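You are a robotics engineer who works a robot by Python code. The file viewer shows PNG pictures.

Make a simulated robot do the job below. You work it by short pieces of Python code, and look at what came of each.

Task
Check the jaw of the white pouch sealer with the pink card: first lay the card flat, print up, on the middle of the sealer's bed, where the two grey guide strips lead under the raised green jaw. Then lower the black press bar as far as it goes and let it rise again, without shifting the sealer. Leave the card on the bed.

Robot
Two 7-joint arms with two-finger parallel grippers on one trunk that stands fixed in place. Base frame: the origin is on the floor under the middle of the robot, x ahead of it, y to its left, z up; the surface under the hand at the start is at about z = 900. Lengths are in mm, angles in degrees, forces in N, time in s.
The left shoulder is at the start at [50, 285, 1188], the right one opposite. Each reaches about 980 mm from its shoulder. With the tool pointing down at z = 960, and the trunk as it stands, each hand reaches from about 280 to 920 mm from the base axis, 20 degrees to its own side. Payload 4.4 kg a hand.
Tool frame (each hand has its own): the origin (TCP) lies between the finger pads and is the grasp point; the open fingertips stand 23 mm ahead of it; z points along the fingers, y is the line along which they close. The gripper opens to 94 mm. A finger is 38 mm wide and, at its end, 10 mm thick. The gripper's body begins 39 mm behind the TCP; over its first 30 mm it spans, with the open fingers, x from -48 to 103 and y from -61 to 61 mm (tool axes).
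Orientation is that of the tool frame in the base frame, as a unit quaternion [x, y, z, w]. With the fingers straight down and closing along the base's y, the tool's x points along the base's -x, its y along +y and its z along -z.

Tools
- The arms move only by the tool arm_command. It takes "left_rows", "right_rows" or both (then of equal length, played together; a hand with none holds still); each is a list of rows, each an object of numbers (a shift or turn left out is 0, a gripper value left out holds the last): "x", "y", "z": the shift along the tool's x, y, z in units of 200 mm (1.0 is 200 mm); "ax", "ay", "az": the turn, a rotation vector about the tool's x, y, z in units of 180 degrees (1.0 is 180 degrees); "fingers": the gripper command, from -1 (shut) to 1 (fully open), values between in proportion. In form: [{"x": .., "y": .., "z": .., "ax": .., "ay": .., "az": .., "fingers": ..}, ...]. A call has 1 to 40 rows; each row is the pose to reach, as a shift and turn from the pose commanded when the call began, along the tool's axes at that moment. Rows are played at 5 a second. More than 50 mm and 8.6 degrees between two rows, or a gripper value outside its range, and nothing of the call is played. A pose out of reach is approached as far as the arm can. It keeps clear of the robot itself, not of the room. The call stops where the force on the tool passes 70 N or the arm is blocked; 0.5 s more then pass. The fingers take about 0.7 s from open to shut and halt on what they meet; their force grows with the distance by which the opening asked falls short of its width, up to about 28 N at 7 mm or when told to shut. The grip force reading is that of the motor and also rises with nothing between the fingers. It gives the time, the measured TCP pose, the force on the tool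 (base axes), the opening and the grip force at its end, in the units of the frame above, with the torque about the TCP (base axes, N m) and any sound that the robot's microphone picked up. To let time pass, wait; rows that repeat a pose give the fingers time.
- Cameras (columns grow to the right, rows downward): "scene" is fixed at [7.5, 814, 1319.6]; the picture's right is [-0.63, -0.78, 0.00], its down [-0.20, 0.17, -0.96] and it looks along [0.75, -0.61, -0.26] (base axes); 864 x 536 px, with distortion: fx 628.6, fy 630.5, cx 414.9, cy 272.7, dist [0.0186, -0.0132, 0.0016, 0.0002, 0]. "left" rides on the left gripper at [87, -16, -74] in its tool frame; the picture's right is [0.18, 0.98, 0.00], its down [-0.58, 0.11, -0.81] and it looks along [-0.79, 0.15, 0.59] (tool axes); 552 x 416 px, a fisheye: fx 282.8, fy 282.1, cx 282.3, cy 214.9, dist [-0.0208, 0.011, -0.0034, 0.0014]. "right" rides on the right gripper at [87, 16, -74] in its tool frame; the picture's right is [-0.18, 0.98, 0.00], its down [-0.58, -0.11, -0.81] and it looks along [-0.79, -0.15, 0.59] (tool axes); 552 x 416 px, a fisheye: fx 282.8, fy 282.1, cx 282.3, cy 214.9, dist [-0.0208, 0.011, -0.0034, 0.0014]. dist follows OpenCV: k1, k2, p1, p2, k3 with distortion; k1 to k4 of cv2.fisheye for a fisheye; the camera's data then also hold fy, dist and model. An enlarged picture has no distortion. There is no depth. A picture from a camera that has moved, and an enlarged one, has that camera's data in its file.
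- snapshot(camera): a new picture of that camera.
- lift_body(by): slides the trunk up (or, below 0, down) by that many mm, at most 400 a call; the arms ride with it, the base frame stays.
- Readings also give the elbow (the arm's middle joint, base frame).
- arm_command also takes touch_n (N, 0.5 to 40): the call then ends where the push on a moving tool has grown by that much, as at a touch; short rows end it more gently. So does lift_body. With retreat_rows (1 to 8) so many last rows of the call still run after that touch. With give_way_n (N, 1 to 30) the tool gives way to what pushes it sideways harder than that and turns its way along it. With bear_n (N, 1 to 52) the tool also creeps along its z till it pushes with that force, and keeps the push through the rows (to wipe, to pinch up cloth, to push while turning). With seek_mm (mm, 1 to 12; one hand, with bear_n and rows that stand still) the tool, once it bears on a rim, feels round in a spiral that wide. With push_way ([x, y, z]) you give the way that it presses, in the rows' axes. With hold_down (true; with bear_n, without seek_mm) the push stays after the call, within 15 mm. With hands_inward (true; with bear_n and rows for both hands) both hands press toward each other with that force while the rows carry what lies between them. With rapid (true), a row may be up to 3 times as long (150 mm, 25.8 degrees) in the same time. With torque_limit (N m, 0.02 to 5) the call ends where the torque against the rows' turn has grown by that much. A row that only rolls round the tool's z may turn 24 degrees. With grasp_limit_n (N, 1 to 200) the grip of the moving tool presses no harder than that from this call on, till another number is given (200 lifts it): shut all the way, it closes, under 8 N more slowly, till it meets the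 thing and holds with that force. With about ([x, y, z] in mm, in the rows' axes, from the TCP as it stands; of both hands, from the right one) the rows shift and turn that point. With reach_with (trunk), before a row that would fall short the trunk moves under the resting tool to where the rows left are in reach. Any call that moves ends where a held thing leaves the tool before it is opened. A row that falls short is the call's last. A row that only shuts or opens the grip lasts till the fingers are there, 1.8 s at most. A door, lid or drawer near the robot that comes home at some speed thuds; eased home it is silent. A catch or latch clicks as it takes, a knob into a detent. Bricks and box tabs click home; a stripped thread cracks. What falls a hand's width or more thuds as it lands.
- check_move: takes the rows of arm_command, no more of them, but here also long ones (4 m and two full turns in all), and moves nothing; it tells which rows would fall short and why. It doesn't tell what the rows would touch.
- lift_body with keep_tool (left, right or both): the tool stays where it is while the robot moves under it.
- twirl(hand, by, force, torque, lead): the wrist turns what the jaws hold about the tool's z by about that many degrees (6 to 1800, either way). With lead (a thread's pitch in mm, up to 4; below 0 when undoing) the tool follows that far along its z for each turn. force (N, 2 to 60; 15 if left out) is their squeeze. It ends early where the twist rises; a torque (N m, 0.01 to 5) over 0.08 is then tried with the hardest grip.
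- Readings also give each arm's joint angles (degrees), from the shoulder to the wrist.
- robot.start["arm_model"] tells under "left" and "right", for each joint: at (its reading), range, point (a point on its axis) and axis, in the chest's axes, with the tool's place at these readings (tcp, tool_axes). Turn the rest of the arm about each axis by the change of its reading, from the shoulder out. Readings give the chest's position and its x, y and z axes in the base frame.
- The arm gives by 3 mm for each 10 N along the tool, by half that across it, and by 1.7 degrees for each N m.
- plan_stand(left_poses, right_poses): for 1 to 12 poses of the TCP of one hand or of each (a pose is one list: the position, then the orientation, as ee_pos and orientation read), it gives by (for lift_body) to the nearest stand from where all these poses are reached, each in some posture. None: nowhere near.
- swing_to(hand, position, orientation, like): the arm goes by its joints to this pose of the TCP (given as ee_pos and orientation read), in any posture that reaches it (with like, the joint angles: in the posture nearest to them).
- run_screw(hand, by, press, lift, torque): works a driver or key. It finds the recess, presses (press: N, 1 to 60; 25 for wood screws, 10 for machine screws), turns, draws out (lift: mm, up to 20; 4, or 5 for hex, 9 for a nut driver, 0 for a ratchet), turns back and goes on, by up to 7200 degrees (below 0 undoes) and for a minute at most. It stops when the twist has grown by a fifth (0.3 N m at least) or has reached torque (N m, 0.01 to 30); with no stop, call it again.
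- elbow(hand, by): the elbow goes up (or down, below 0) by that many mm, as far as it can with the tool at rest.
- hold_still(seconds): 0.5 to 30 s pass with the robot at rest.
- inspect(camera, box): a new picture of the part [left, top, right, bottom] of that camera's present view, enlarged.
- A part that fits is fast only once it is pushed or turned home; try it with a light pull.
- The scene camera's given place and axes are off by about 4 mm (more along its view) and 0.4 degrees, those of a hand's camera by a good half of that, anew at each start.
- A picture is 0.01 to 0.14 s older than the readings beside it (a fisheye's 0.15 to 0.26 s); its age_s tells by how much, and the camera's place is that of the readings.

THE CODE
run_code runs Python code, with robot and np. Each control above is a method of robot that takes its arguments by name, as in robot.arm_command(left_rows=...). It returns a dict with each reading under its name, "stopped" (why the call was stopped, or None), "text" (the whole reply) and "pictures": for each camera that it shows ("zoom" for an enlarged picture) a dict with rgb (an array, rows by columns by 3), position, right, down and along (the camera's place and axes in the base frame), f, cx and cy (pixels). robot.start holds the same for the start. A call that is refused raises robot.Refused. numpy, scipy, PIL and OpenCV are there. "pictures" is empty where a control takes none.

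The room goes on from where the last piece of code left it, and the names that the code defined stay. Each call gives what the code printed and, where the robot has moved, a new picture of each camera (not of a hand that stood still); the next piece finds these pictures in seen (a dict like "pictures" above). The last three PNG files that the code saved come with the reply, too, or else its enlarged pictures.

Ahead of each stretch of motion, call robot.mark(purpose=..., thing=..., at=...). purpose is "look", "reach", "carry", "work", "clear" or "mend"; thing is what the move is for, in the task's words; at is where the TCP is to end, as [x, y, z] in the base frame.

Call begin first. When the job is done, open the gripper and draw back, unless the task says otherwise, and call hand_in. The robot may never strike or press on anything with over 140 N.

Request:
begin()

```text
The code runs in /workdir/runs/start0.
t: 0.0
left_ee_pos: [452.1, 307.9, 1280.6]
left_orientation: [-0.001, 1.0, 0.0, 0.0]
left_force: [0.8, 0.4, -0.2]
left_wrist_torque: [-0.03, 0.0, 0.03]
left_grip_width: 93.8
left_grip_force: 0.2
left_joint angles: [-21.1, 131.7, 43.5, 114.6, 131.0, -86.5, 46.9]
left_elbow: [166.8, 589.0, 1453.7]
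right_ee_pos: [589.1, -51.1, 1338.8]
right_orientation: [0.001, 1.0, 0.0, 0.0]
right_force: [-0.3, -0.2, 0.1]
right_wrist_torque: [0.01, 0.01, -0.02]
right_grip_width: 93.9
right_grip_force: 0.1
right_joint angles: [113.7, 16.7, -80.1, 77.8, -70.1, 110.2, -113.4]
right_elbow: [421.6, -387.6, 1354.1]
trunk travel left (down, up): [-267.0, 296.0]
chest position: [0.1, -0.5, 1188.2]
chest axes: [[1.0, 0.0004, 0.0], [-0.0004, 1.0, 0.0], [0.0, 0.0, 1.0]]
at 0 s; pictures: scene, right, left
```

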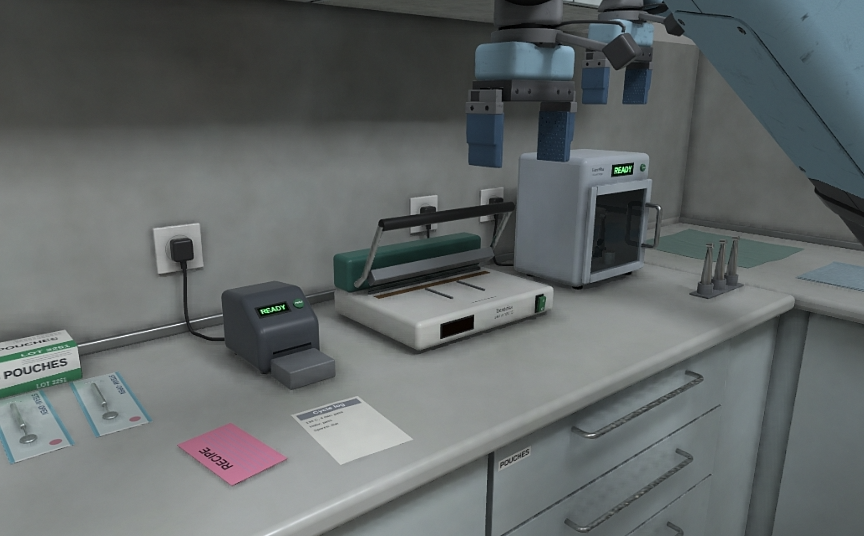

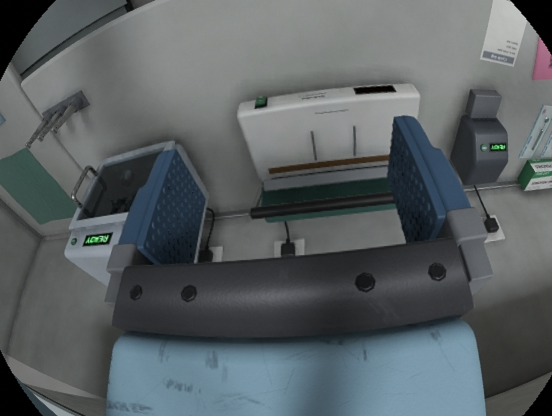

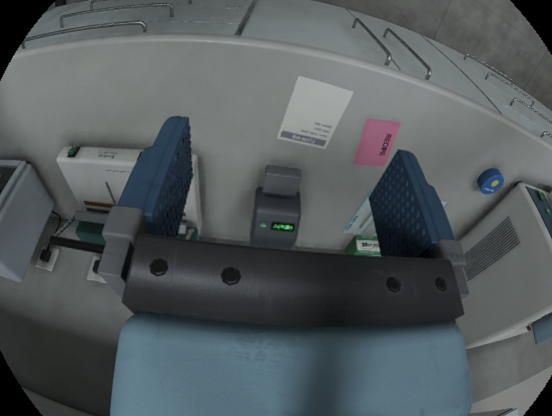

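```python
import cv2, json
from PIL import Image
S=robot.start
print(S.keys())
for c,p in S['pictures'].items():
    print(c,{k:(v if k!='rgb' else v.shape) for k,v in p.items()})
print(S['arm_model'])
z1=robot.inspect(camera='scene',box=[320,180,570,370])
z2=robot.inspect(camera='scene',box=[160,400,310,500])
z3=robot.inspect(camera='left',box=[330,100,430,180])
print(z1['text'])
print({k:(v if k!='rgb' else v.shape) for k,v in z1['pictures']['zoom'].items()})
```

```text
dict_keys(['stopped', 'text', 't', 'left_ee_pos', 'left_orientation', 'left_force', 'left_wrist_torque', 'left_grip_width', 'left_grip_force', 'left_joint angles', 'left_elbow', 'right_ee_pos', 'right_orientation', 'right_force', 'right_wrist_torque', 'right_grip_width', 'right_grip_force', 'right_joint angles', 'right_elbow', 'trunk travel left (down, up)', 'chest position', 'chest axes', 'pictures', 'arm_model'])
scene {'position': array([   7.5,  814. , 1319.6]), 'right': array([-0.6313, -0.7755,  0.    ]), 'down': array([-0.205 ,  0.1669, -0.9644]), 'along': array([ 0.7479, -0.6089, -0.2643]), 'f': 628.6, 'cx': 414.9, 'cy': 272.7, 'fy': 630.5, 'dist': array([ 0.0186, -0.0132,  0.0016,  0.0002,  0.    ]), 'model': 'radial', 'age_s': 0.093, 'rgb': (536, 864, 3)}
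right {'position': array([ 500.4,  -35.2, 1411.3]), 'right': array([1.843e-01, 9.829e-01, 9.000e-04]), 'down': array([ 0.5791, -0.1094,  0.8079]), 'along': array([ 0.7941, -0.1484, -0.5893]), 'f': 282.8, 'cx': 282.3, 'cy': 214.9, 'fy': 282.1, 'dist': array([-0.0208,  0.011 , -0.0034,  0.0014]), 'model': 'fisheye', 'age_s': 0.198, 'rgb': (416, 552, 3)}
left {'position': array([ 366.1,  291.9, 1354. ]), 'right': array([-0.1852,  0.9827, -0.0011]), 'down': array([0.5793, 0.1101, 0.8077]), 'along': array([ 0.7938,  0.1489, -0.5896]), 'f': 282.8, 'cx': 282.3, 'cy': 214.9, 'fy': 282.1, 'dist': array([-0.0208,  0.011 , -0.0034,  0.0014]), 'model': 'fisheye', 'age_s': 0.21, 'rgb': (416, 552, 3)}
{'left': {'at': [-21.08, 131.73, 43.5, 114.64, 131.02, -86.52, 46.89], 'range': [[-66.0, 170.0], [-23.0, 147.0], [-147.0, 147.0], [2.0, 144.0], [-164.0, 164.0], [-115.0, 115.0], [-172.0, 172.0]], 'point': [[50.0, 209.4, 0.0], [50.0, 285.0, 0.0], [80.2, 379.0, 78.3], [167.8, 589.3, 265.2], [266.8, 505.9, 270.6], [452.6, 308.0, 254.2], [452.7, 308.0, 199.2]], 'axis': [[0.0, -1.0, 0.0], [0.9331, 0.0, -0.3596], [-0.2394, -0.7463, -0.6211], [0.4476, 0.4828, -0.7527], [-0.6833, 0.7276, 0.0604], [-0.7289, -0.6846, -0.0005], [-0.0006, -0.0001, 1.0]], 'slides': [False, False, False, False, False, False, False], 'tcp': [452.7, 308.0, 92.2], 'tool_axes': [[-1.0, -0.0017, -0.0006], [-0.0017, 1.0, 0.0001], [0.0006, 0.0001, -1.0]]}, 'right': {'at': [113.72, 16.73, -80.1, 77.77, -70.13, 110.24, -113.36], 'range': [[-66.0, 170.0], [-23.0, 147.0], [-147.0, 147.0], [2.0, 144.0], [-164.0, 164.0], [-115.0, 115.0], [-172.0, 172.0]], 'point': [[50.0, -209.4, 0.0], [50.0, -285.0, 0.0], [160.5, -321.3, 48.5], [422.1, -387.0, 167.2], [486.0, -286.4, 218.0], [587.1, -52.2, 312.3], [587.2, -52.2, 257.3]], 'axis':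 [[0.0, -1.0, 0.0], [0.4022, 0.0, -0.9155], [0.8768, -0.2878, 0.3852], [-0.4416, -0.1646, 0.882], [0.3718, 0.8611, 0.3469], [-0.918, 0.3966, -0.0003], [0.0006, 0.0008, -1.0]], 'slides': [False, False, False, False, False, False, False], 'tcp': [587.2, -52.1, 150.3], 'tool_axes': [[-1.0, 0.0001, -0.0006], [0.0001, 1.0, 0.0008], [0.0006, 0.0008, -1.0]]}}
2.84 times; it has an f, cx and cy of its own
{'position': array([   7.5,  814. , 1319.6]), 'right': array([-0.6313, -0.7755,  0.    ]), 'down': array([-0.205 ,  0.1669, -0.9644]), 'along': array([ 0.7479, -0.6089, -0.2643]), 'f': 1784.7, 'cx': 346.7, 'cy': 262.5, 'age_s': 0.093, 'rgb': (538, 864, 3)}
at 0 s; pictures: 002_zoom.png, 003_zoom.png, 004_zoom.png
```

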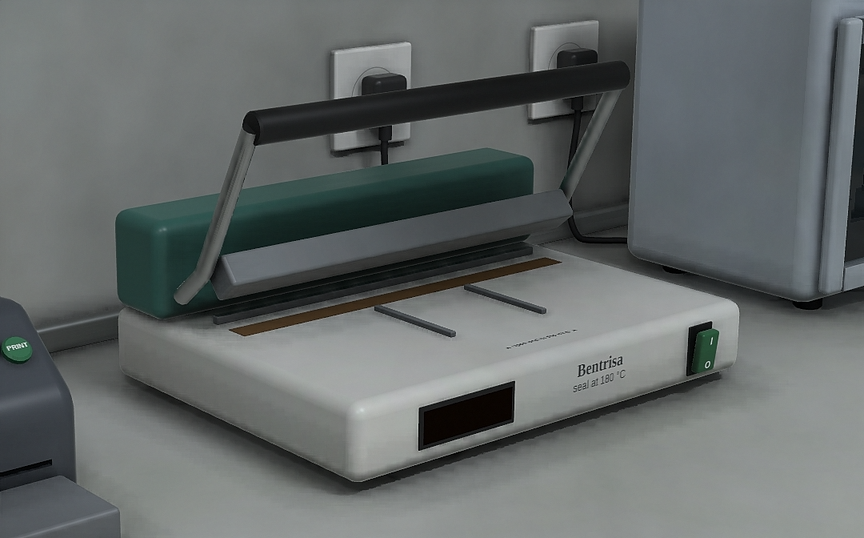

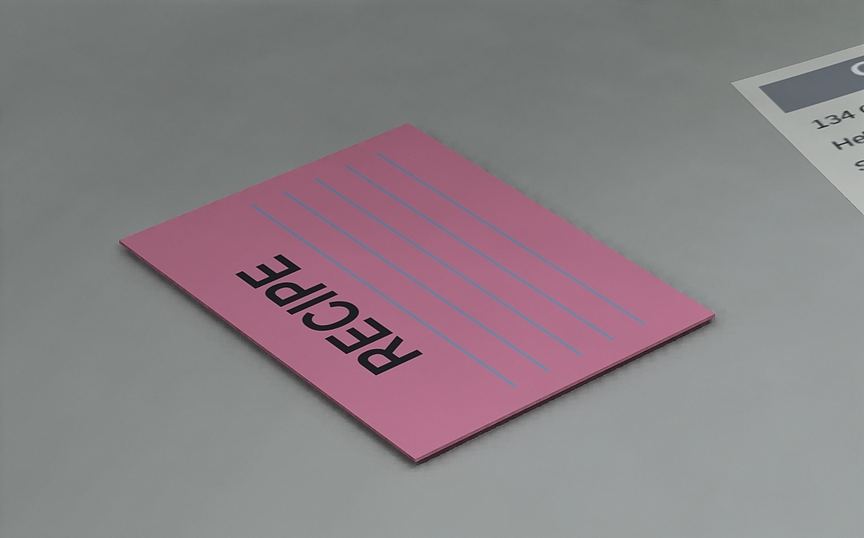

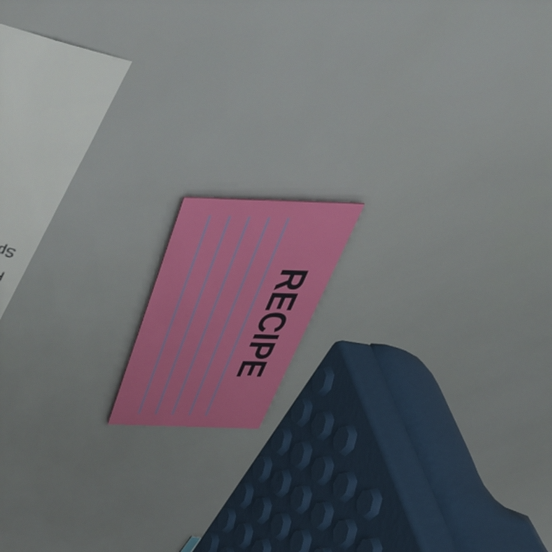

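```python
def ray(p,u,v):
    f=p['f']; fy=p.get('fy',f)
    K=np.array([[f,0,p['cx']],[0,fy,p['cy']],[0,0,1.]])
    pt=np.array([[[u,v]]],float)
    m=p.get('model')
    if m=='fisheye':
        xd=(u-p['cx'])/f; yd=(v-p['cy'])/fy
        td=np.hypot(xd,yd); k=p['dist']; t=td
        for _ in range(30):
            t=td/(1+k[0]*t**2+k[1]*t**4+k[2]*t**6+k[3]*t**8)
        d=np.array([np.sin(t)*xd/td,np.sin(t)*yd/td,np.cos(t)])
    elif m=='radial':
        x,y=cv2.undistortPoints(pt,K,np.array(p['dist']))[0,0]; d=np.array([x,y,1])
    else:
        d=np.array([(u-p['cx'])/f,(v-p['cy'])/fy,1])
    d=d[0]*np.array(p['right'])+d[1]*np.array(p['down'])+d[2]*np.array(p['along'])
    return np.array(p['position'],float),d/np.linalg.norm(d)
def proj(p,P):
    d=np.array(P,float)-p['position']
    c=np.array([d@p['right'],d@p['down'],d@p['along']])
    f=p['f']; fy=p.get('fy',f); m=p.get('model')
    if m=='fisheye':
        r=np.hypot(c[0],c[1]); t=np.arctan2(r,c[2]); k=p['dist']
        td=t*(1+k[0]*t**2+k[1]*t**4+k[2]*t**6+k[3]*t**8)
        return np.array([p['cx']+f*td*c[0]/r,p['cy']+fy*td*c[1]/r])
    if m=='radial':
        K=np.array([[f,0,p['cx']],[0,fy,p['cy']],[0,0,1.]])
        return cv2.projectPoints(c.reshape(1,1,3),np.zeros(3),np.zeros(3),K,np.array(p['dist']))[0][0,0]
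    return np.array([p['cx']+f*c[0]/c[2],p['cy']+fy*c[1]/c[2]])
def onz(p,u,v,z):
    o,d=ray(p,u,v); return o+d*(z-o[2])/d[2]
def tri(*obs):
    A=np.zeros((3,3)); b=np.zeros(3); R=[]
    for p,u,v in obs:
        o,d=ray(p,u,v); M=np.eye(3)-np.outer(d,d); A+=M; b+=M@o; R.append((o,M))
    P=np.linalg.solve(A,b)
    return P,[round(float(np.linalg.norm(M@(P-o))),1) for o,M in R]
np.set_printoptions(precision=1,suppress=True)
Z1=z1['pictures']['zoom'];Z2=z2['pictures']['zoom'];Z3=z3['pictures']['zoom']
a=[(119,241),(408,123),(715,314),(416,459)]
b=[(260,428),(108,423),(184,197),(365,204)]
C=[]
for i in range(4):
    P,e=tri((Z2,*a[i]),(Z3,*b[i])); C.append(P); print(P,e,onz(Z2,*a[i],902),onz(Z3,*b[i],902))
C=np.array(C)
print([np.linalg.norm(C[i]-C[(i+1)%4]) for i in range(4)])
z4=robot.inspect(camera='right',box=[230,70,430,230]);Z4=z4['pictures']['zoom']
z5=robot.inspect(camera='left',box=[40,130,210,270]);Z5=z5['pictures']['zoom']
z6=robot.inspect(camera='scene',box=[330,235,460,315]);Z6=z6['pictures']['zoom']
```

```text
[742.7 600.2 904.3] [0.6, 0.6] [745.6 599.  902. ] [745.3 602.3 902. ]
[753.9 524.9 903.9] [0.6, 0.6] [756.3 523.6 902. ] [756.3 526.4 902. ]
[629.6 506.8 902.9] [0.7, 0.7] [629.9 506.1 902. ] [630.9 507.8 902. ]
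[618.6 581.9 903.3] [0.6, 0.6] [619.6 581.1 902. ] [619.9 583.2 902. ]
[np.float64(76.08643705068212), np.float64(125.6170557957056), np.float64(75.89155210867328), np.float64(125.41994046969182)]
at 0 s; pictures: 005_zoom.png, 006_zoom.png, 007_zoom.png
```

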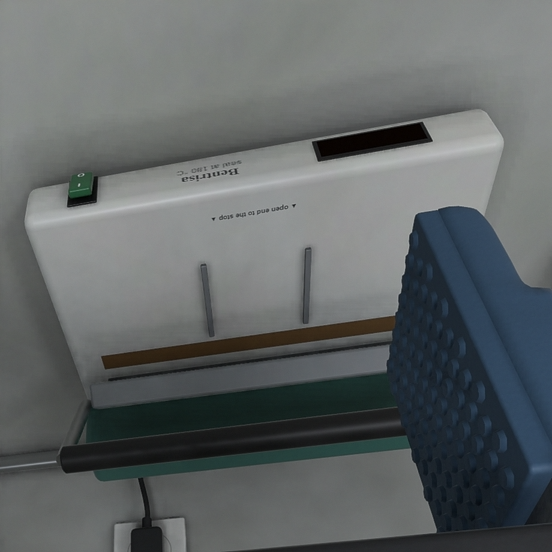

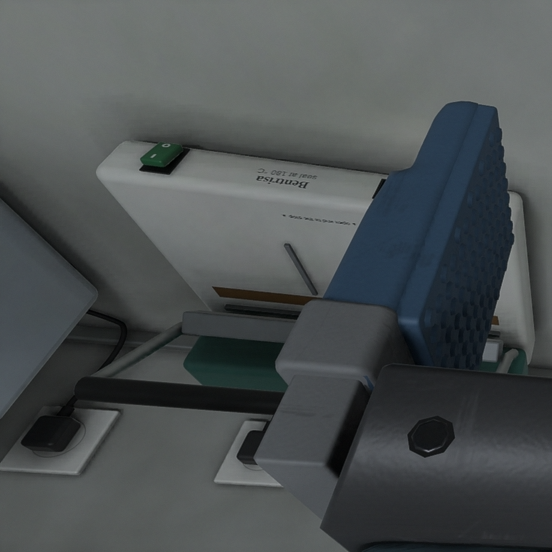

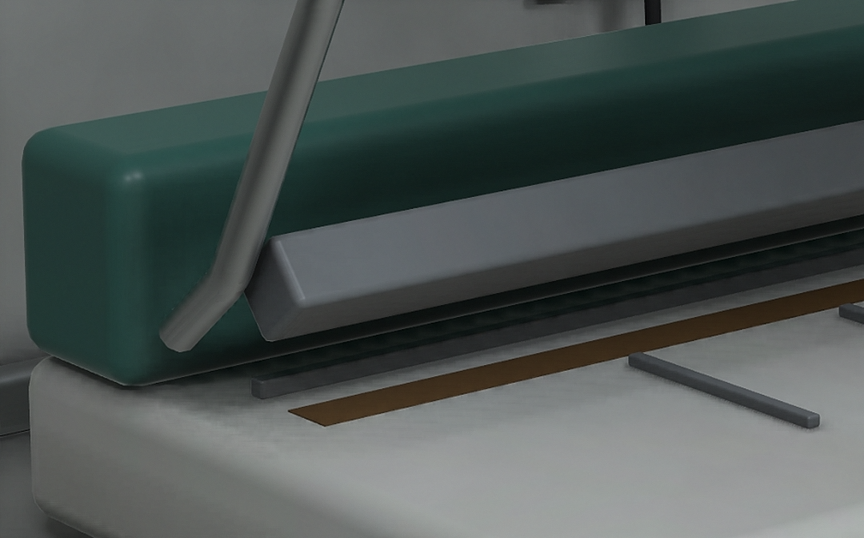

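```python
z7=robot.inspect(camera='scene',box=[405,255,515,315]);Z7=z7['pictures']['zoom']
z8=robot.inspect(camera='right',box=[295,110,375,190]);Z8=z8['pictures']['zoom']
z9=robot.inspect(camera='right',box=[235,150,315,230]);Z9=z9['pictures']['zoom']
```

```text
at 0 s; pictures: 008_zoom.png, 009_zoom.png, 010_zoom.png
```

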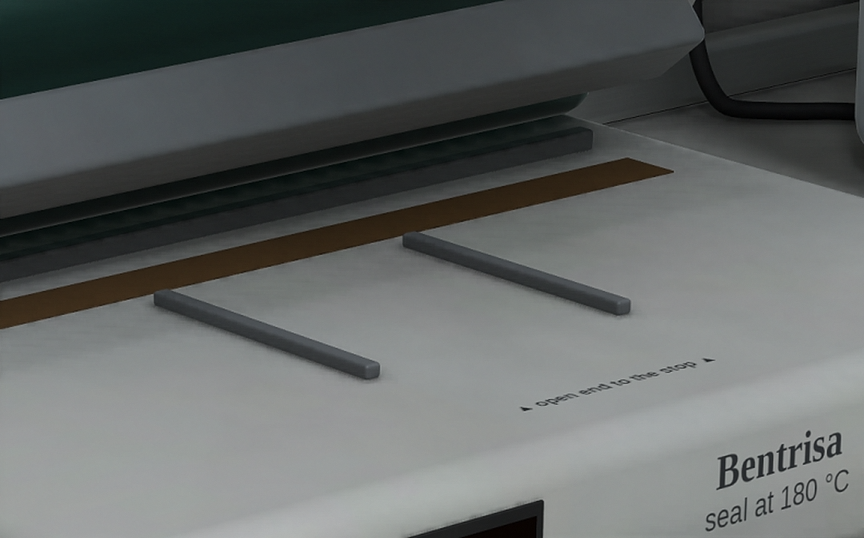

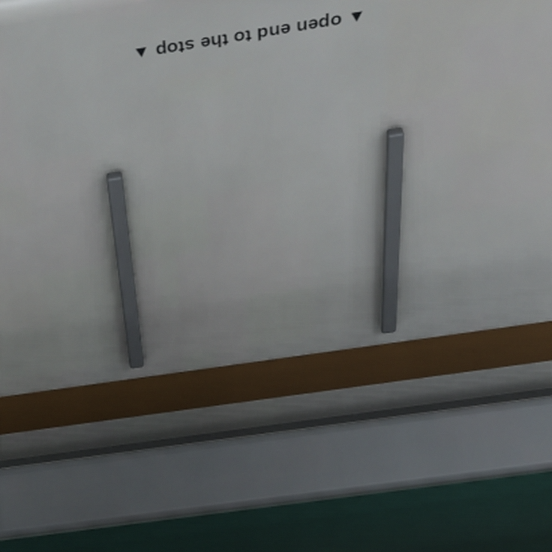

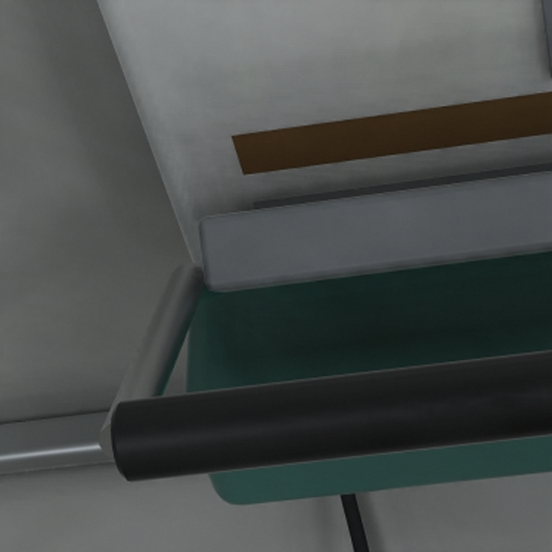

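```python
T={}
def t(n,*obs):
    P,e=tri(*obs);T[n]=P;print(n,P,e)
t('Lguide front top',(Z7,372,364),(Z8,395,134))
t('Lguide back top',(Z7,161,291),(Z8,388,332))
t('Rguide front top',(Z7,623,300),(Z8,114,178),(Z5,288,246))
t('Rguide back top',(Z7,410,233),(Z8,136,367))
t('triL',(Z7,526,408),(Z8,357,16))
t('triR',(Z7,709,360),(Z8,141,52))
t('brown R front',(Z7,674,171),(Z9,231,136),(Z5,211,287))
t('brown R back',(Z7,628,157),(Z9,244,175))
t('stop R front bottom',(Z7,593,148),(Z9,253,202))
t('bar R end',(Z1,625,75),(Z9,116,441),(Z5,78,389))
for n,uv in dict(brownLfront=(326,426),brownLback=(288,409),stopLfb=(262,398)).items():
    print(n,onz(Z6,*uv,T['brown R front'][2]))
z10=robot.inspect(camera='scene',box=[345,200,425,295]);Z10=z10['pictures']['zoom']
z11=robot.inspect(camera='scene',box=[465,190,535,280]);Z11=z11['pictures']['zoom']
z12=robot.inspect(camera='left',box=[160,190,220,250]);Z12=z12['pictures']['zoom']
```

```text
Lguide front top [841.5  45.1 962.4] [1.2, 1.2]
Lguide back top [920.7  45.  962.6] [1.6, 1.6]
Rguide front top [843.6 -38.5 961.6] [3.5, 1.1, 4.4]
Rguide back top [920.9 -40.6 962.3] [1.7, 1.7]
triL [800.9  33.5 959.3] [1.6, 1.6]
triR [801.2 -28.4 958.8] [1.8, 1.8]
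brown R front [ 931.9 -147.4  958.6] [3.9, 0.5, 4.1]
brown R back [ 947.7 -148.2  959.1] [2.1, 2.1]
stop R front bottom [ 961.3 -148.1  958.9] [2.0, 2.0]
bar R end [ 894.  -166.7 1107.5] [5.1, 1.0, 4.3]
brownLfront [927.9 151.9 958.6]
brownLback [947.9 150.9 958.6]
stopLfb [961.3 150.5 958.6]
at 0 s; pictures: 011_zoom.png, 012_zoom.png, 013_zoom.png
```

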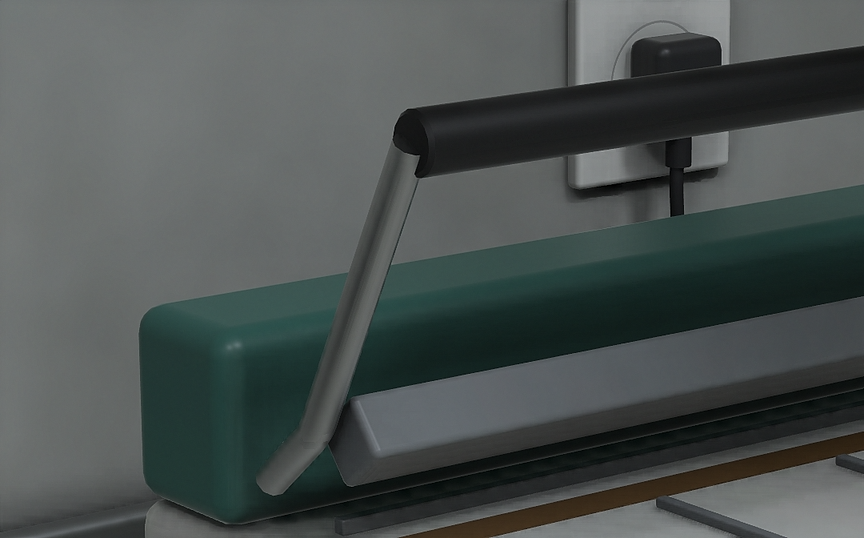

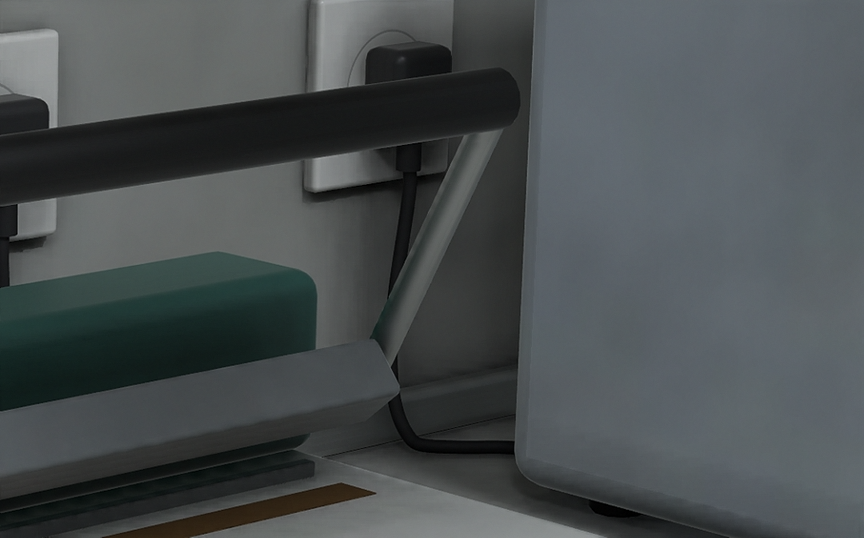

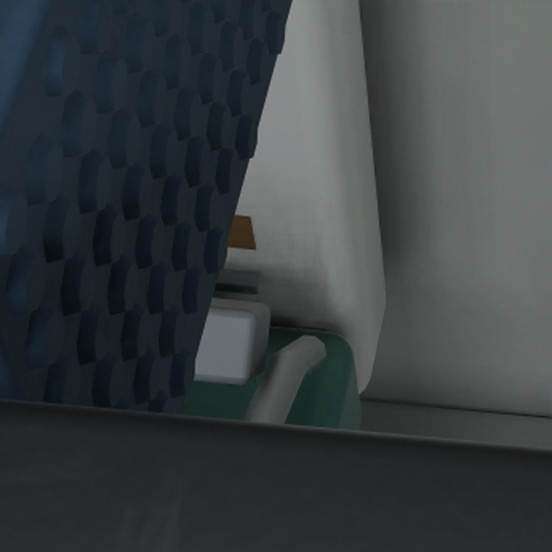

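```python
def ony(p,u,v,y):
    o,d=ray(p,u,v); return o+d*(y-o[1])/d[1]
t('rod end L',(Z6,176,341),(Z12,317,346))
t('brownLfront',(Z6,326,426),(Z12,251,217))
t('brownLback',(Z6,288,409),(Z12,257,250))
t('stopLfb',(Z6,262,398),(Z12,261,273))
for y in (168,172):
  print(y,'rod end',ony(Z6,176,341,y),'knee',ony(Z6,226,284,y),'bar end',ony(Z10,411,142,y))
for y in (158,162):
  print(y,'jaw',[ony(Z6,*uv,y) for uv in [(273,236),(303,305),(268,342),(243,290)]])
print('bed corners', onz(Z4,27,222,958), onz(Z4,503,140,958), onz(Z1,357,408,956), onz(Z1,735,303,956))
print('green', [ony(Z6,*uv,162) for uv in [(24,140),(134,178),(134,386),(30,345)]])
print('counter edge',[onz(S['pictures']['left'],*uv,900) for uv in [(200,37),(300,48),(400,77)]])
z13=robot.inspect(camera='scene',box=[222,472,250,492]);Z13=z13['pictures']['zoom']
z14=robot.inspect(camera='scene',box=[455,100,585,180]);Z14=z14['pictures']['zoom']
z15=robot.inspect(camera='scene',box=[440,0,700,180]);Z15=z15['pictures']['zoom']
print(Z13['f'],Z14['f'])
```

```text
rod end L [964.9 179.2 982.2] [2.3, 2.3]
brownLfront [922.1 158.3 963.2] [2.6, 2.6]
brownLback [939.5 158.7 964. ] [2.4, 2.4]
stopLfb [952.1 158.9 964.3] [2.4, 2.4]
168 rod end [979.1 168.  975. ] knee [952.9 168.  997.9] bar end [ 895.2  168.  1106.4]
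172 rod end [973.1 172.  977.1] knee [947.  172.  999.9] bar end [ 889.7  172.  1107.7]
158 jaw [array([ 943.5,  158. , 1012.3]), array([929.5, 158. , 995.1]), array([947. , 158. , 980.2]), array([959., 158., 993.])]
162 jaw [array([ 937.8,  162. , 1014.1]), array([923.9, 162. , 997.1]), array([941.3, 162. , 982.3]), array([953.2, 162. , 995. ])]
bed corners [ 779.  -172.3  958. ] [778.8 179.4 958. ] [778.9 178.1 956. ] [ 777.3 -169.2  956. ]
green [array([1068.4,  162. , 1017.1]), array([1008.1,  162. , 1017.1]), array([1011.3,  162. ,  952.5]), array([1069.2,  162. ,  951.9])]
counter edge [array([522.6, 185.8, 900. ]), array([520.8, 349.7, 900. ]), array([525.6, 535.8, 900. ])]
9650.4 4186.4
at 0 s; pictures: 014_zoom.png, 015_zoom.png, 016_zoom.png
```

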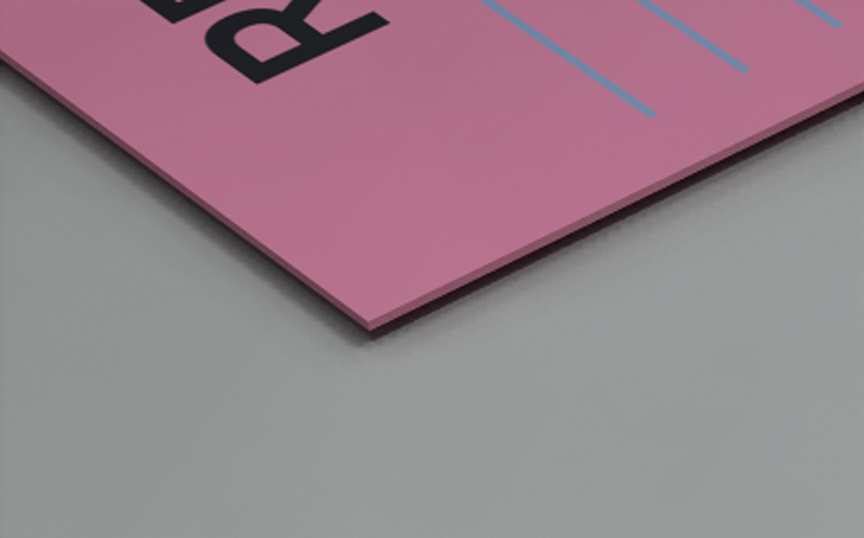

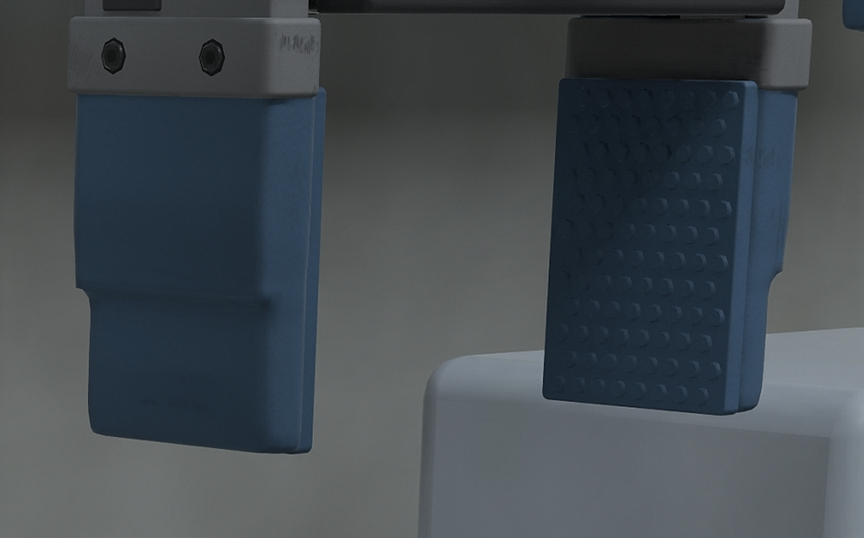

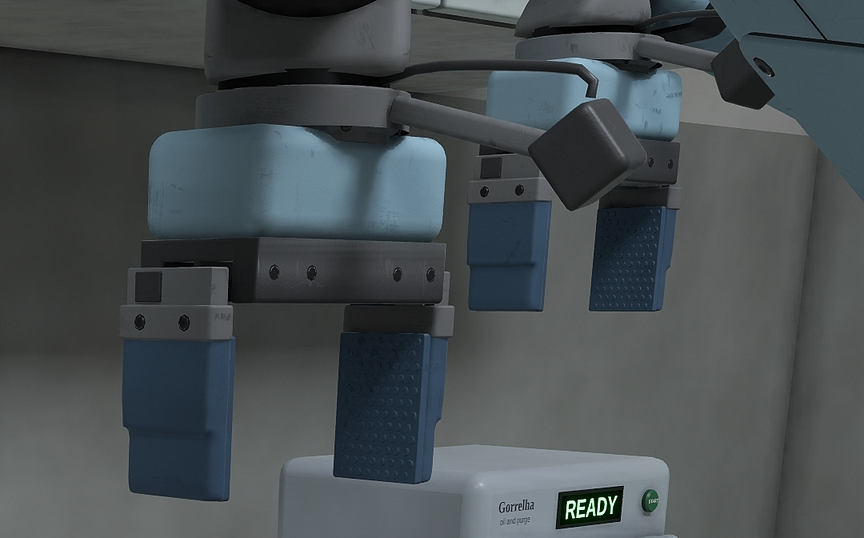

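```python
from scipy.spatial.transform import Rotation as Rot, Slerp
def onx(p,u,v,x):
    o,d=ray(p,u,v); return o+d*(x-o[0])/d[0]
sc=S['pictures']['scene']
print('wall foot',onz(sc,150,343,900),onz(sc,320,304,900))
print('cab',onx(sc,400,11,1125),onx(sc,480,20,1125))
R0=Rot.from_quat([0,1,0,0])
def ori(yaw=0,tilt=0):  # tilt>0: fingers point forward
    return Rot.from_euler('z',yaw,degrees=True)*Rot.from_euler('y',-tilt,degrees=True)*R0
print(ori(0,20).as_matrix())
for x in (790,800,810,815,820,830):
    r=robot.plan_stand(left_poses=[[x,2.5,982]+list(ori().as_quat())])
    print(x,r['text'])
def rows_from(p0,r0,poses):
    out=[]
    for p,r,*g in poses:
        d=r0.inv().apply(np.array(p,float)-p0)/200; a=(r0.inv()*r).as_rotvec()/np.pi
        row=dict(x=d[0],y=d[1],z=d[2],ax=a[0],ay=a[1],az=a[2])
        if g and g[0] is not None: row['fingers']=g[0]
        out.append({k:float(v) for k,v in row.items()})
    return out
p0=np.array(S['left_ee_pos']);r0=Rot.from_quat(S['left_orientation'])
for x in (800,810,819):
    print(x,robot.check_move(left_rows=rows_from(p0,r0,[([635,546,925],ori(8.3)),([635,546,1000],ori(8.3)),([650,250,1020],ori(4)),([750,2.5,1000],ori()),([x,2.5,982],ori())]))['text'])
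```

```text
wall foot [1127.   514.9  900. ] [1127.4  163.8  900. ]
cab [1125.   -55.5 1498.4] [1125.  -290.6 1497.7]
[[-0.9  0.   0.3]
 [ 0.   1.   0. ]
 [-0.3  0.  -0.9]]
790 by: None
800 by: None
810 by: None
815 by: None
820 by: None
830 by: None
800 left hand would fall short: row 4, 5 (row 4: joint 1, 2 at its end (1 is at the shoulder); short by 257.0 mm and 3.0 degrees; another posture of the arm reaches the last pose; with reach_with the robot looks for a place from which the rows are in reach)
810 left hand would fall short: row 4, 5 (row 4: joint 1, 2 at its end (1 is at the shoulder); short by 257.0 mm and 3.0 degrees; another posture of the arm reaches the last pose; with reach_with the robot looks for a place from which the rows are in reach)
819 left hand would fall short: row 4, 5 (row 4: joint 1, 2 at its end (1 is at the shoulder); short by 257.0 mm and 3.0 degrees; another posture of the arm reaches the last pose; with reach_with the robot looks for a place from which the rows are in reach)
at 0 s; pictures: scene
```

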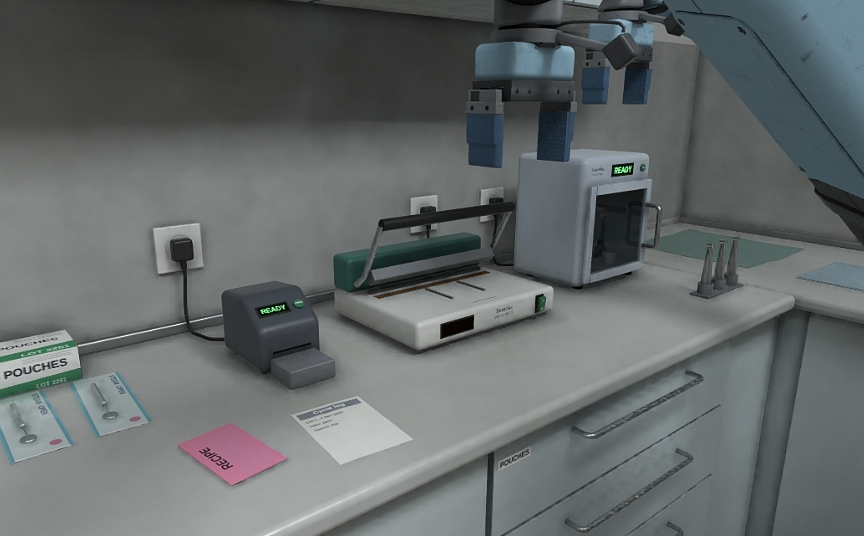

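```python
from scipy.optimize import least_squares
AM=S['arm_model']; CH=np.array(S['chest position'])
def fk(h,q,ch=None):
    ch=CH if ch is None else ch
    m=AM[h]; R=np.eye(3); tt=np.zeros(3); pts=[]
    for i in range(7):
        a=np.array(m['axis'][i]);a/=np.linalg.norm(a);p=np.array(m['point'][i])
        pts.append(R@p+tt+ch)
        Ri=Rot.from_rotvec(a*np.radians(q[i]-m['at'][i])).as_matrix()
        tt=tt+R@(p-Ri@p); R=R@Ri
    return R@np.array(m['tcp'])+tt+ch, Rot.from_matrix(R@np.array(m['tool_axes']).T), np.array(pts)
def ik(h,P,R,q0,w=0.001,ch=None):
    rg=np.array(AM[h]['range'])
    def f(q):
        p,r,_=fk(h,q,ch); return np.r_[p-P,(r*R.inv()).as_rotvec()*300,w*(q-q0)]
    s=least_squares(f,np.clip(q0,rg[:,0]+1.1,rg[:,1]-1.1),bounds=(rg[:,0]+1,rg[:,1]-1))
    return s.x,np.linalg.norm(s.fun[:6])
print(fk('left',S['left_joint angles'])[0])
rng=np.random.default_rng(0); rg=np.array(AM['left']['range'])
for P,R in (([812,2.5,982],ori()),([635,546,980],ori(8.3))):
    sol=[]
    for k in range(40):
        q,e=ik('left',np.array(P),R,rng.uniform(rg[:,0],rg[:,1]))
        if e<1: sol.append(q)
    print(P)
    for q in sorted(sol,key=lambda q:q[2]): print(q,fk('left',q)[2][3])
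```

```text
[ 453.1  307.7 1280.4]
[812, 2.5, 982]
[  93.4  -12.4 -128.5   20.9  128.3  -80.2   28.7] [ 457.   179.1 1200. ]
[  91.4  -11.2 -116.1   20.8  -64.7   82.2 -150.1] [ 458.7  185.2 1189.5]
[ 88.2 -10.2 -98.1  20.9  96.6 -85.6  31. ] [ 459.7  190.7 1172.5]
[  86.3  -10.2  -87.9   20.8  -93.9   87.6 -149. ] [ 459.2  190.9 1162.4]
[ 84.2 -10.4 -76.7  20.9  74.6 -89.7  30.6] [ 458.1  189.8 1151.3]
[  84.1  -10.5  -76.    20.8 -106.2   89.8 -149.4] [ 457.9  189.2 1150.7]
[  82.9  -10.8  -69.3   20.8 -113.    91.  -149.9] [ 456.8  187.3 1144.5]
[ 78.9 -13.4 -43.8  20.9  40.5 -95.   27.2] [ 450.7  174.  1124. ]
[ 78.6 -13.7 -41.7  20.9  38.3 -95.3  26.9] [ 450.   172.5 1122.6]
[  77.7  -14.9  -33.4   20.8 -150.4   96.2 -154.4] [ 447.4  165.9 1118.4]
[ 77.  -15.8 -27.3  20.9  23.3 -96.7  24.5] [ 445.4  161.1 1115.4]
[ 76.5 -17.  -20.5  20.9  16.2 -97.2  23.3] [ 443.1  155.2 1113.1]
[ 76.2 -18.  -14.7  20.9  10.2 -97.4  22.2] [ 441.1  150.  1111.8]
[ 76.  -18.6 -11.1  20.9   6.5 -97.5  21.5] [ 439.9  146.8 1111.3]
[ 75.9 -22.    7.8  20.9 -12.9 -97.3  17.9] [ 433.6  129.7 1112.3]
[635, 546, 980]
[ 121.3   54.  -146.    82.6  -66.3   64.5 -157.5] [ 277.3  617.8 1306.9]
[ 121.3   54.  -146.    82.6  -66.3   64.5 -157.5] [ 277.3  617.8 1306.9]
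[ 117.8   56.6 -139.3   82.6  109.5  -67.7   23.9] [ 271.2  628.  1287.8]
[ 105.9   61.6 -119.6   82.6  -80.3   75.7 -153.9] [ 259.2  645.9 1237.4]
[ 105.1   61.9 -118.5   82.6   99.2  -76.1   26.2] [ 258.7  646.6 1234.8]
[ 100.4   62.9 -111.4   82.6  -83.6   78.6 -153.5] [ 256.   649.8 1218.6]
[  95.6   63.6 -104.4   82.6   93.7  -81.    26.7] [ 253.7  652.1 1203. ]
[ 79.3  63.9 -81.2  82.6  85.4 -88.6  26.7] [ 249.3  653.2 1153.5]
[  48.5   52.9  -31.4   82.6 -117.8  108.  -159. ] [ 257.3  613.2 1027.5]
[  43.9   46.8  -19.8   82.6   52.9 -114.    16.9] [266.5 585.8 990.3]
[  43.9   46.8  -19.8   82.6   52.9 -114.    16.9] [266.5 585.8 990.3]
[  43.9   46.8  -19.8   82.6   52.9 -114.    16.9] [266.5 585.8 990.3]
[  43.9   46.8  -19.8   82.6   52.9 -114.    16.9] [266.5 585.8 990.3]
[-49.7 146.    2.2  82.6 148.1 -47.7   5.2] [ 328.8  518.7 1398.6]
[-49.7 146.    2.2  82.6 148.1 -47.7   5.2] [ 328.8  518.7 1398.6]
[ -51.3  136.9   14.1   82.6  -48.4   53.9 -165.4] [ 304.4  567.7 1366.8]
[-51.7 135.9  15.7  82.6 129.8 -54.8  15.5] [ 301.7  572.9 1362.3]
[-65.  121.8  45.7  82.6 106.6 -69.9  24.7] [ 267.4  634.1 1274.1]
[ 60.1  -7.6  52.6  82.6 127.  114.  131.5] [419.  244.9 990.4]
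[  60.1   -7.6   52.6   82.6  -53.  -114.   -48.5] [419.  244.8 990.3]
[ 67.5 -12.   64.   82.6 115.6 106.4 126.6] [ 436.4  214.4 1037.6]
[ 75.5 -14.9  75.8  82.6 105.4  98.2 123.4] [ 449.1  195.2 1090.3]
[ 88.2 -16.   93.9  82.6  91.1  85.4 121.6] [ 459.1  187.8 1174.4]
[ 92.  -15.6  99.2  82.6  87.   81.6 121.7] [ 459.8  190.6 1199.2]
[ 92.1 -15.6  99.4  82.6  86.8  81.5 121.7] [ 459.8  190.7 1200.1]
[ 95.3 -14.9 104.   82.6  83.1  78.2 122. ] [ 459.6  195.  1221.7]
[107.2 -10.  121.7  82.6  67.5  65.4 125.5] [ 451.1  228.2 1301.5]
[121.3   3.5 146.   82.6  36.6  49.2 140.4] [ 416.3  321.7 1391.4]
[ 121.3    3.5  146.    82.6 -143.4  -49.2  -39.6] [ 416.3  321.6 1391.4]
at 0 s; pictures: none, as the robot has not moved
```

```python
qs=np.array(S['left_joint angles'])
Ppre=np.array([628,545,1010.])
for seed in ([105,62,-118,82,99,-76,26],[90,63,-97,82,90,-82,26],[117,57,-137,82,109,-68,24]):
    q1,e=ik('left',Ppre,ori(8.3),np.array(seed,float),w=0.01)
    print(q1,e)
    for s in np.linspace(0,1,9):
        p,r,pts=fk('left',qs+(q1-qs)*s)
        print('  ',p,r.as_matrix()[:,2]*100,pts[3],pts[5])
print(onz(S['pictures']['left'],490,182,900),onz(S['pictures']['left'],520,182,900),onz(S['pictures']['left'],460,238,900))
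```

```text
[ 107.8   63.2 -117.5   84.5   99.2  -79.4   26.8] 0.00011861355373514252
   [ 453.1  307.7 1280.4] [   0.1   -0.1 -100. ] [ 167.9  589.  1453.2] [ 452.9  307.8 1442.4]
   [ 458.5  435.6 1289.5] [  9.9  -6.2 -99.3] [  88.9  631.9 1421.9] [ 442.4  445.8 1450.4]
   [ 447.2  543.4 1260.9] [ 16.7 -14.8 -97.5] [  35.8  666.  1364.4] [ 420.1  567.5 1418.8]
   [ 443.1  611.6 1198.3] [ 19.7 -24.7 -94.9] [  16.6  689.8 1294.9] [ 411.2  651.6 1352. ]
   [ 460.5  633.2 1121.4] [ 18.5 -33.5 -92.4] [  32.5  702.5 1230. ] [ 430.6  687.4 1271.1]
   [ 497.8  615.6 1053.1] [ 13.3 -38.  -91.5] [  77.1  704.1 1184.8] [ 476.3  677.2 1201.4]
   [ 544.1  578.7 1008.1] [  6.2 -35.  -93.5] [ 138.2  695.2 1170. ] [ 534.1  635.4 1159.5]
   [589.2 547.7 992.4] [  0.8 -22.4 -97.5] [ 200.5  677.2 1190. ] [ 587.8  583.9 1150.3]
   [ 628.  545. 1010.] [   0.   -0. -100.] [ 248.4  651.4 1242.2] [ 628.  545. 1172.]
[ 92.7  65.2 -96.1  84.5  91.5 -86.6  27.5] 0.000133974167919769
   [ 453.1  307.7 1280.4] [   0.1   -0.1 -100. ] [ 167.9  589.  1453.2] [ 452.9  307.8 1442.4]
   [ 460.9  428.4 1292. ] [ 10.   -4.1 -99.4] [  96.5  630.4 1422.8] [ 444.8  435.1 1453.1]
   [ 452.2  534.  1271. ] [ 16.3  -9.9 -98.2] [  46.5  663.7 1369.9] [ 425.8  550.  1430. ]
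   [ 446.6  607.9 1218.6] [ 19.  -17.1 -96.7] [  25.   687.6 1305.3] [ 415.8  635.5 1375.2]
   [ 458.   642.1 1149. ] [ 18.  -24.1 -95.4] [  33.7  701.3 1241.5] [ 428.8  681.1 1303.5]
   [ 489.1  638.9 1081.3] [ 13.8 -28.4 -94.9] [  69.3  704.5 1190.9] [ 466.8  684.8 1235.1]
   [ 533.5  609.8 1030.9] [  7.6 -27.1 -96. ] [ 123.8  697.7 1163.3] [ 521.2  653.7 1186.4]
   [ 581.9  572.4 1005.9] [  2.1 -17.9 -98.4] [ 186.3  681.6 1164.5] [ 578.6  601.4 1165.3]
   [ 628.  545. 1010.] [   0.   -0. -100.] [ 244.3  657.4 1195.4] [ 628.  545. 1172.]
[ 120.5   58.4 -137.5   84.5  108.3  -71.5   24.8] 0.0001508186489249215
   [ 453.1  307.7 1280.4] [   0.1   -0.1 -100. ] [ 167.9  589.  1453.2] [ 452.9  307.8 1442.4]
   [ 456.4  442.3 1284.8] [  9.8  -9.4 -99.1] [  82.5  634.8 1418.6] [ 440.6  457.6 1445.3]
   [ 444.3  549.6 1245.8] [ 17.  -21.7 -96.1] [  28.4  670.3 1354.1] [ 416.8  584.8 1401.5]
   [ 444.9  607.2 1171.3] [ 20.1 -34.6 -91.6] [  15.1  693.7 1278.5] [ 412.3  663.3 1319.8]
   [ 470.4  610.5 1088. ] [ 18.  -45.  -87.5] [  41.8  704.2 1213.1] [ 441.3  683.5 1229.7]
   [ 513.2  575.3 1021.1] [ 11.1 -49.2 -86.3] [  97.7  702.1 1175.8] [ 495.1  655.  1161. ]
   [558.3 531.8 982.5] [  3.1 -43.8 -89.8] [ 165.4  688.7 1177.4] [ 553.3  602.8 1128. ]
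   [597.6 513.9 975.9] [ -1.5 -27.  -96.3] [ 224.5  665.9 1219.1] [ 600.1  557.6 1131.8]
   [ 628.  545. 1010.] [  -0.   -0. -100.] [ 257.   635.3 1292.8] [ 628.  545. 1172.]
[711.2 956.4 900. ] [ 675.4 1084.9  900. ] [ 997.2 1072.4  900. ]
at 0 s; pictures: none, as the robot has not moved
```

```python
Ppre=np.array([629,545,1000.])
q1,e=ik('left',Ppre,ori(8.3),np.array([95,63,-102,82,92,-82,26.]),w=0.01)
robot.mark(purpose='reach',thing='pink card',at=[630,545,924])
def show(r,h='left'):
    print('stopped',r['stopped'],'t',r['t'])
    for k in ('ee_pos','orientation','force','wrist_torque','grip_width','grip_force','joint angles','elbow'): print(' ',k,r[h+'_'+k])
    print('  chest',r.get('chest position'))
try:
    r=robot.swing_to(hand='left',position=Ppre.tolist(),orientation=ori(8.3).as_quat().tolist(),like=q1.tolist())
    print(r['text'])
except robot.Refused as ex: print('refused',ex)
```

```text
t: 5.3
left_ee_pos: [628.6, 545.7, 999.9]
left_orientation: [-0.07, 0.998, -0.002, -0.001]
left_force: [0.1, -0.1, -0.2]
left_wrist_torque: [-0.01, -0.03, -0.03]
left_grip_width: 93.8
left_grip_force: 0.0
left_joint angles: [92.2, 64.9, -96.8, 84.1, 91.6, -85.4, 27.2]
left_elbow: [246.6, 658.8, 1192.8]
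right_ee_pos: [588.8, -51.0, 1339.0]
right_orientation: [0.001, 1.0, 0.0, 0.001]
right_force: [-0.7, 0.1, 0.6]
right_wrist_torque: [0.02, 0.02, 0.01]
right_grip_width: 93.9
right_grip_force: 0.0
right_joint angles: [113.7, 16.7, -80.2, 77.8, -70.1, 110.1, -113.4]
right_elbow: [424.1, -388.6, 1355.3]
trunk travel left (down, up): [-267.0, 296.0]
chest position: [0.6, 0.7, 1188.3]
chest axes: [[1.0, 0.0, 0.0002], [0.0, 1.0, 0.0], [-0.0002, 0.0, 1.0]]
at 5 s; pictures: scene, left
```

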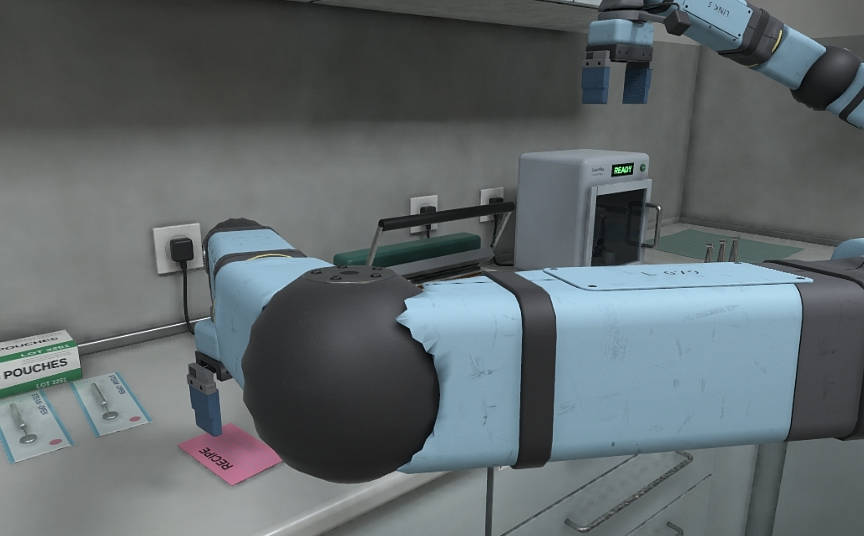

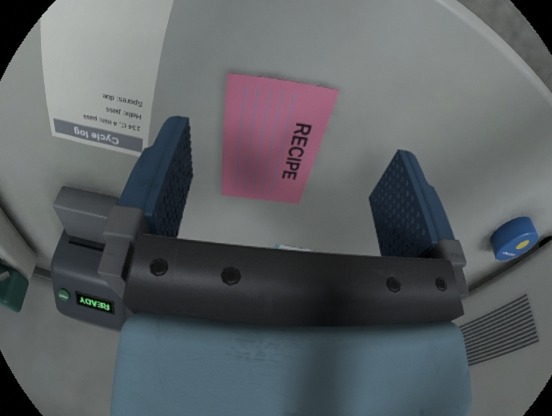

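```python
last=r
A1=robot.inspect(camera='left',box=[205,60,355,210])['pictures']['zoom']
def pinkquad(p):
    im=p['rgb'].astype(int)
    m=((im[...,0]-im[...,1])>25).astype(np.uint8)
    cs,_=cv2.findContours(m,cv2.RETR_EXTERNAL,cv2.CHAIN_APPROX_NONE)
    c=max(cs,key=cv2.contourArea)
    return cv2.approxPolyDP(cv2.convexHull(c),8,True)[:,0],c[:,0]
q,_=pinkquad(A1);print(q)
for z in (900,902,904):
    PP=np.array([onz(A1,*uv,z) for uv in q]);print(z,PP,[round(np.linalg.norm(PP[i]-PP[i-1]),1) for i in range(len(PP))])
A2=robot.inspect(camera='left',box=[150,105,230,185])['pictures']['zoom']
A3=robot.inspect(camera='left',box=[350,135,430,215])['pictures']['zoom']
pL=np.array(r['left_ee_pos']);RL=Rot.from_quat(r['left_orientation'])
for sy,A in ((-1,A2),(1,A3)):
    print([proj(A,pL+RL.apply([sx*19,sy*46.9,23])) for sx in (1,-1)])
```

```text
[[ 91  65]
 [479 137]
 [336 531]
 [ 88 503]]
900 [[632.3 506.3 900. ]
 [621.1 581.6 900. ]
 [747.1 600.4 900. ]
 [758.8 525.  900. ]] [np.float64(127.9), np.float64(76.1), np.float64(127.4), np.float64(76.3)]
902 [[631.3 506.4 902. ]
 [620.2 580.8 902. ]
 [744.8 599.4 902. ]
 [756.4 524.9 902. ]] [np.float64(126.5), np.float64(75.2), np.float64(126.0), np.float64(75.4)]
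904 [[630.3 506.5 904. ]
 [619.3 580.1 904. ]
 [742.5 598.4 904. ]
 [753.9 524.8 904. ]] [np.float64(125.0), np.float64(74.4), np.float64(124.5), np.float64(74.5)]
[array([247.7,  84.8]), array([298.7, 476.1])]
[array([284.9, 110.2]), array([ 78.8, 421.9])]
at 5 s; pictures: 029_zoom.png, 030_zoom.png, 031_zoom.png
```

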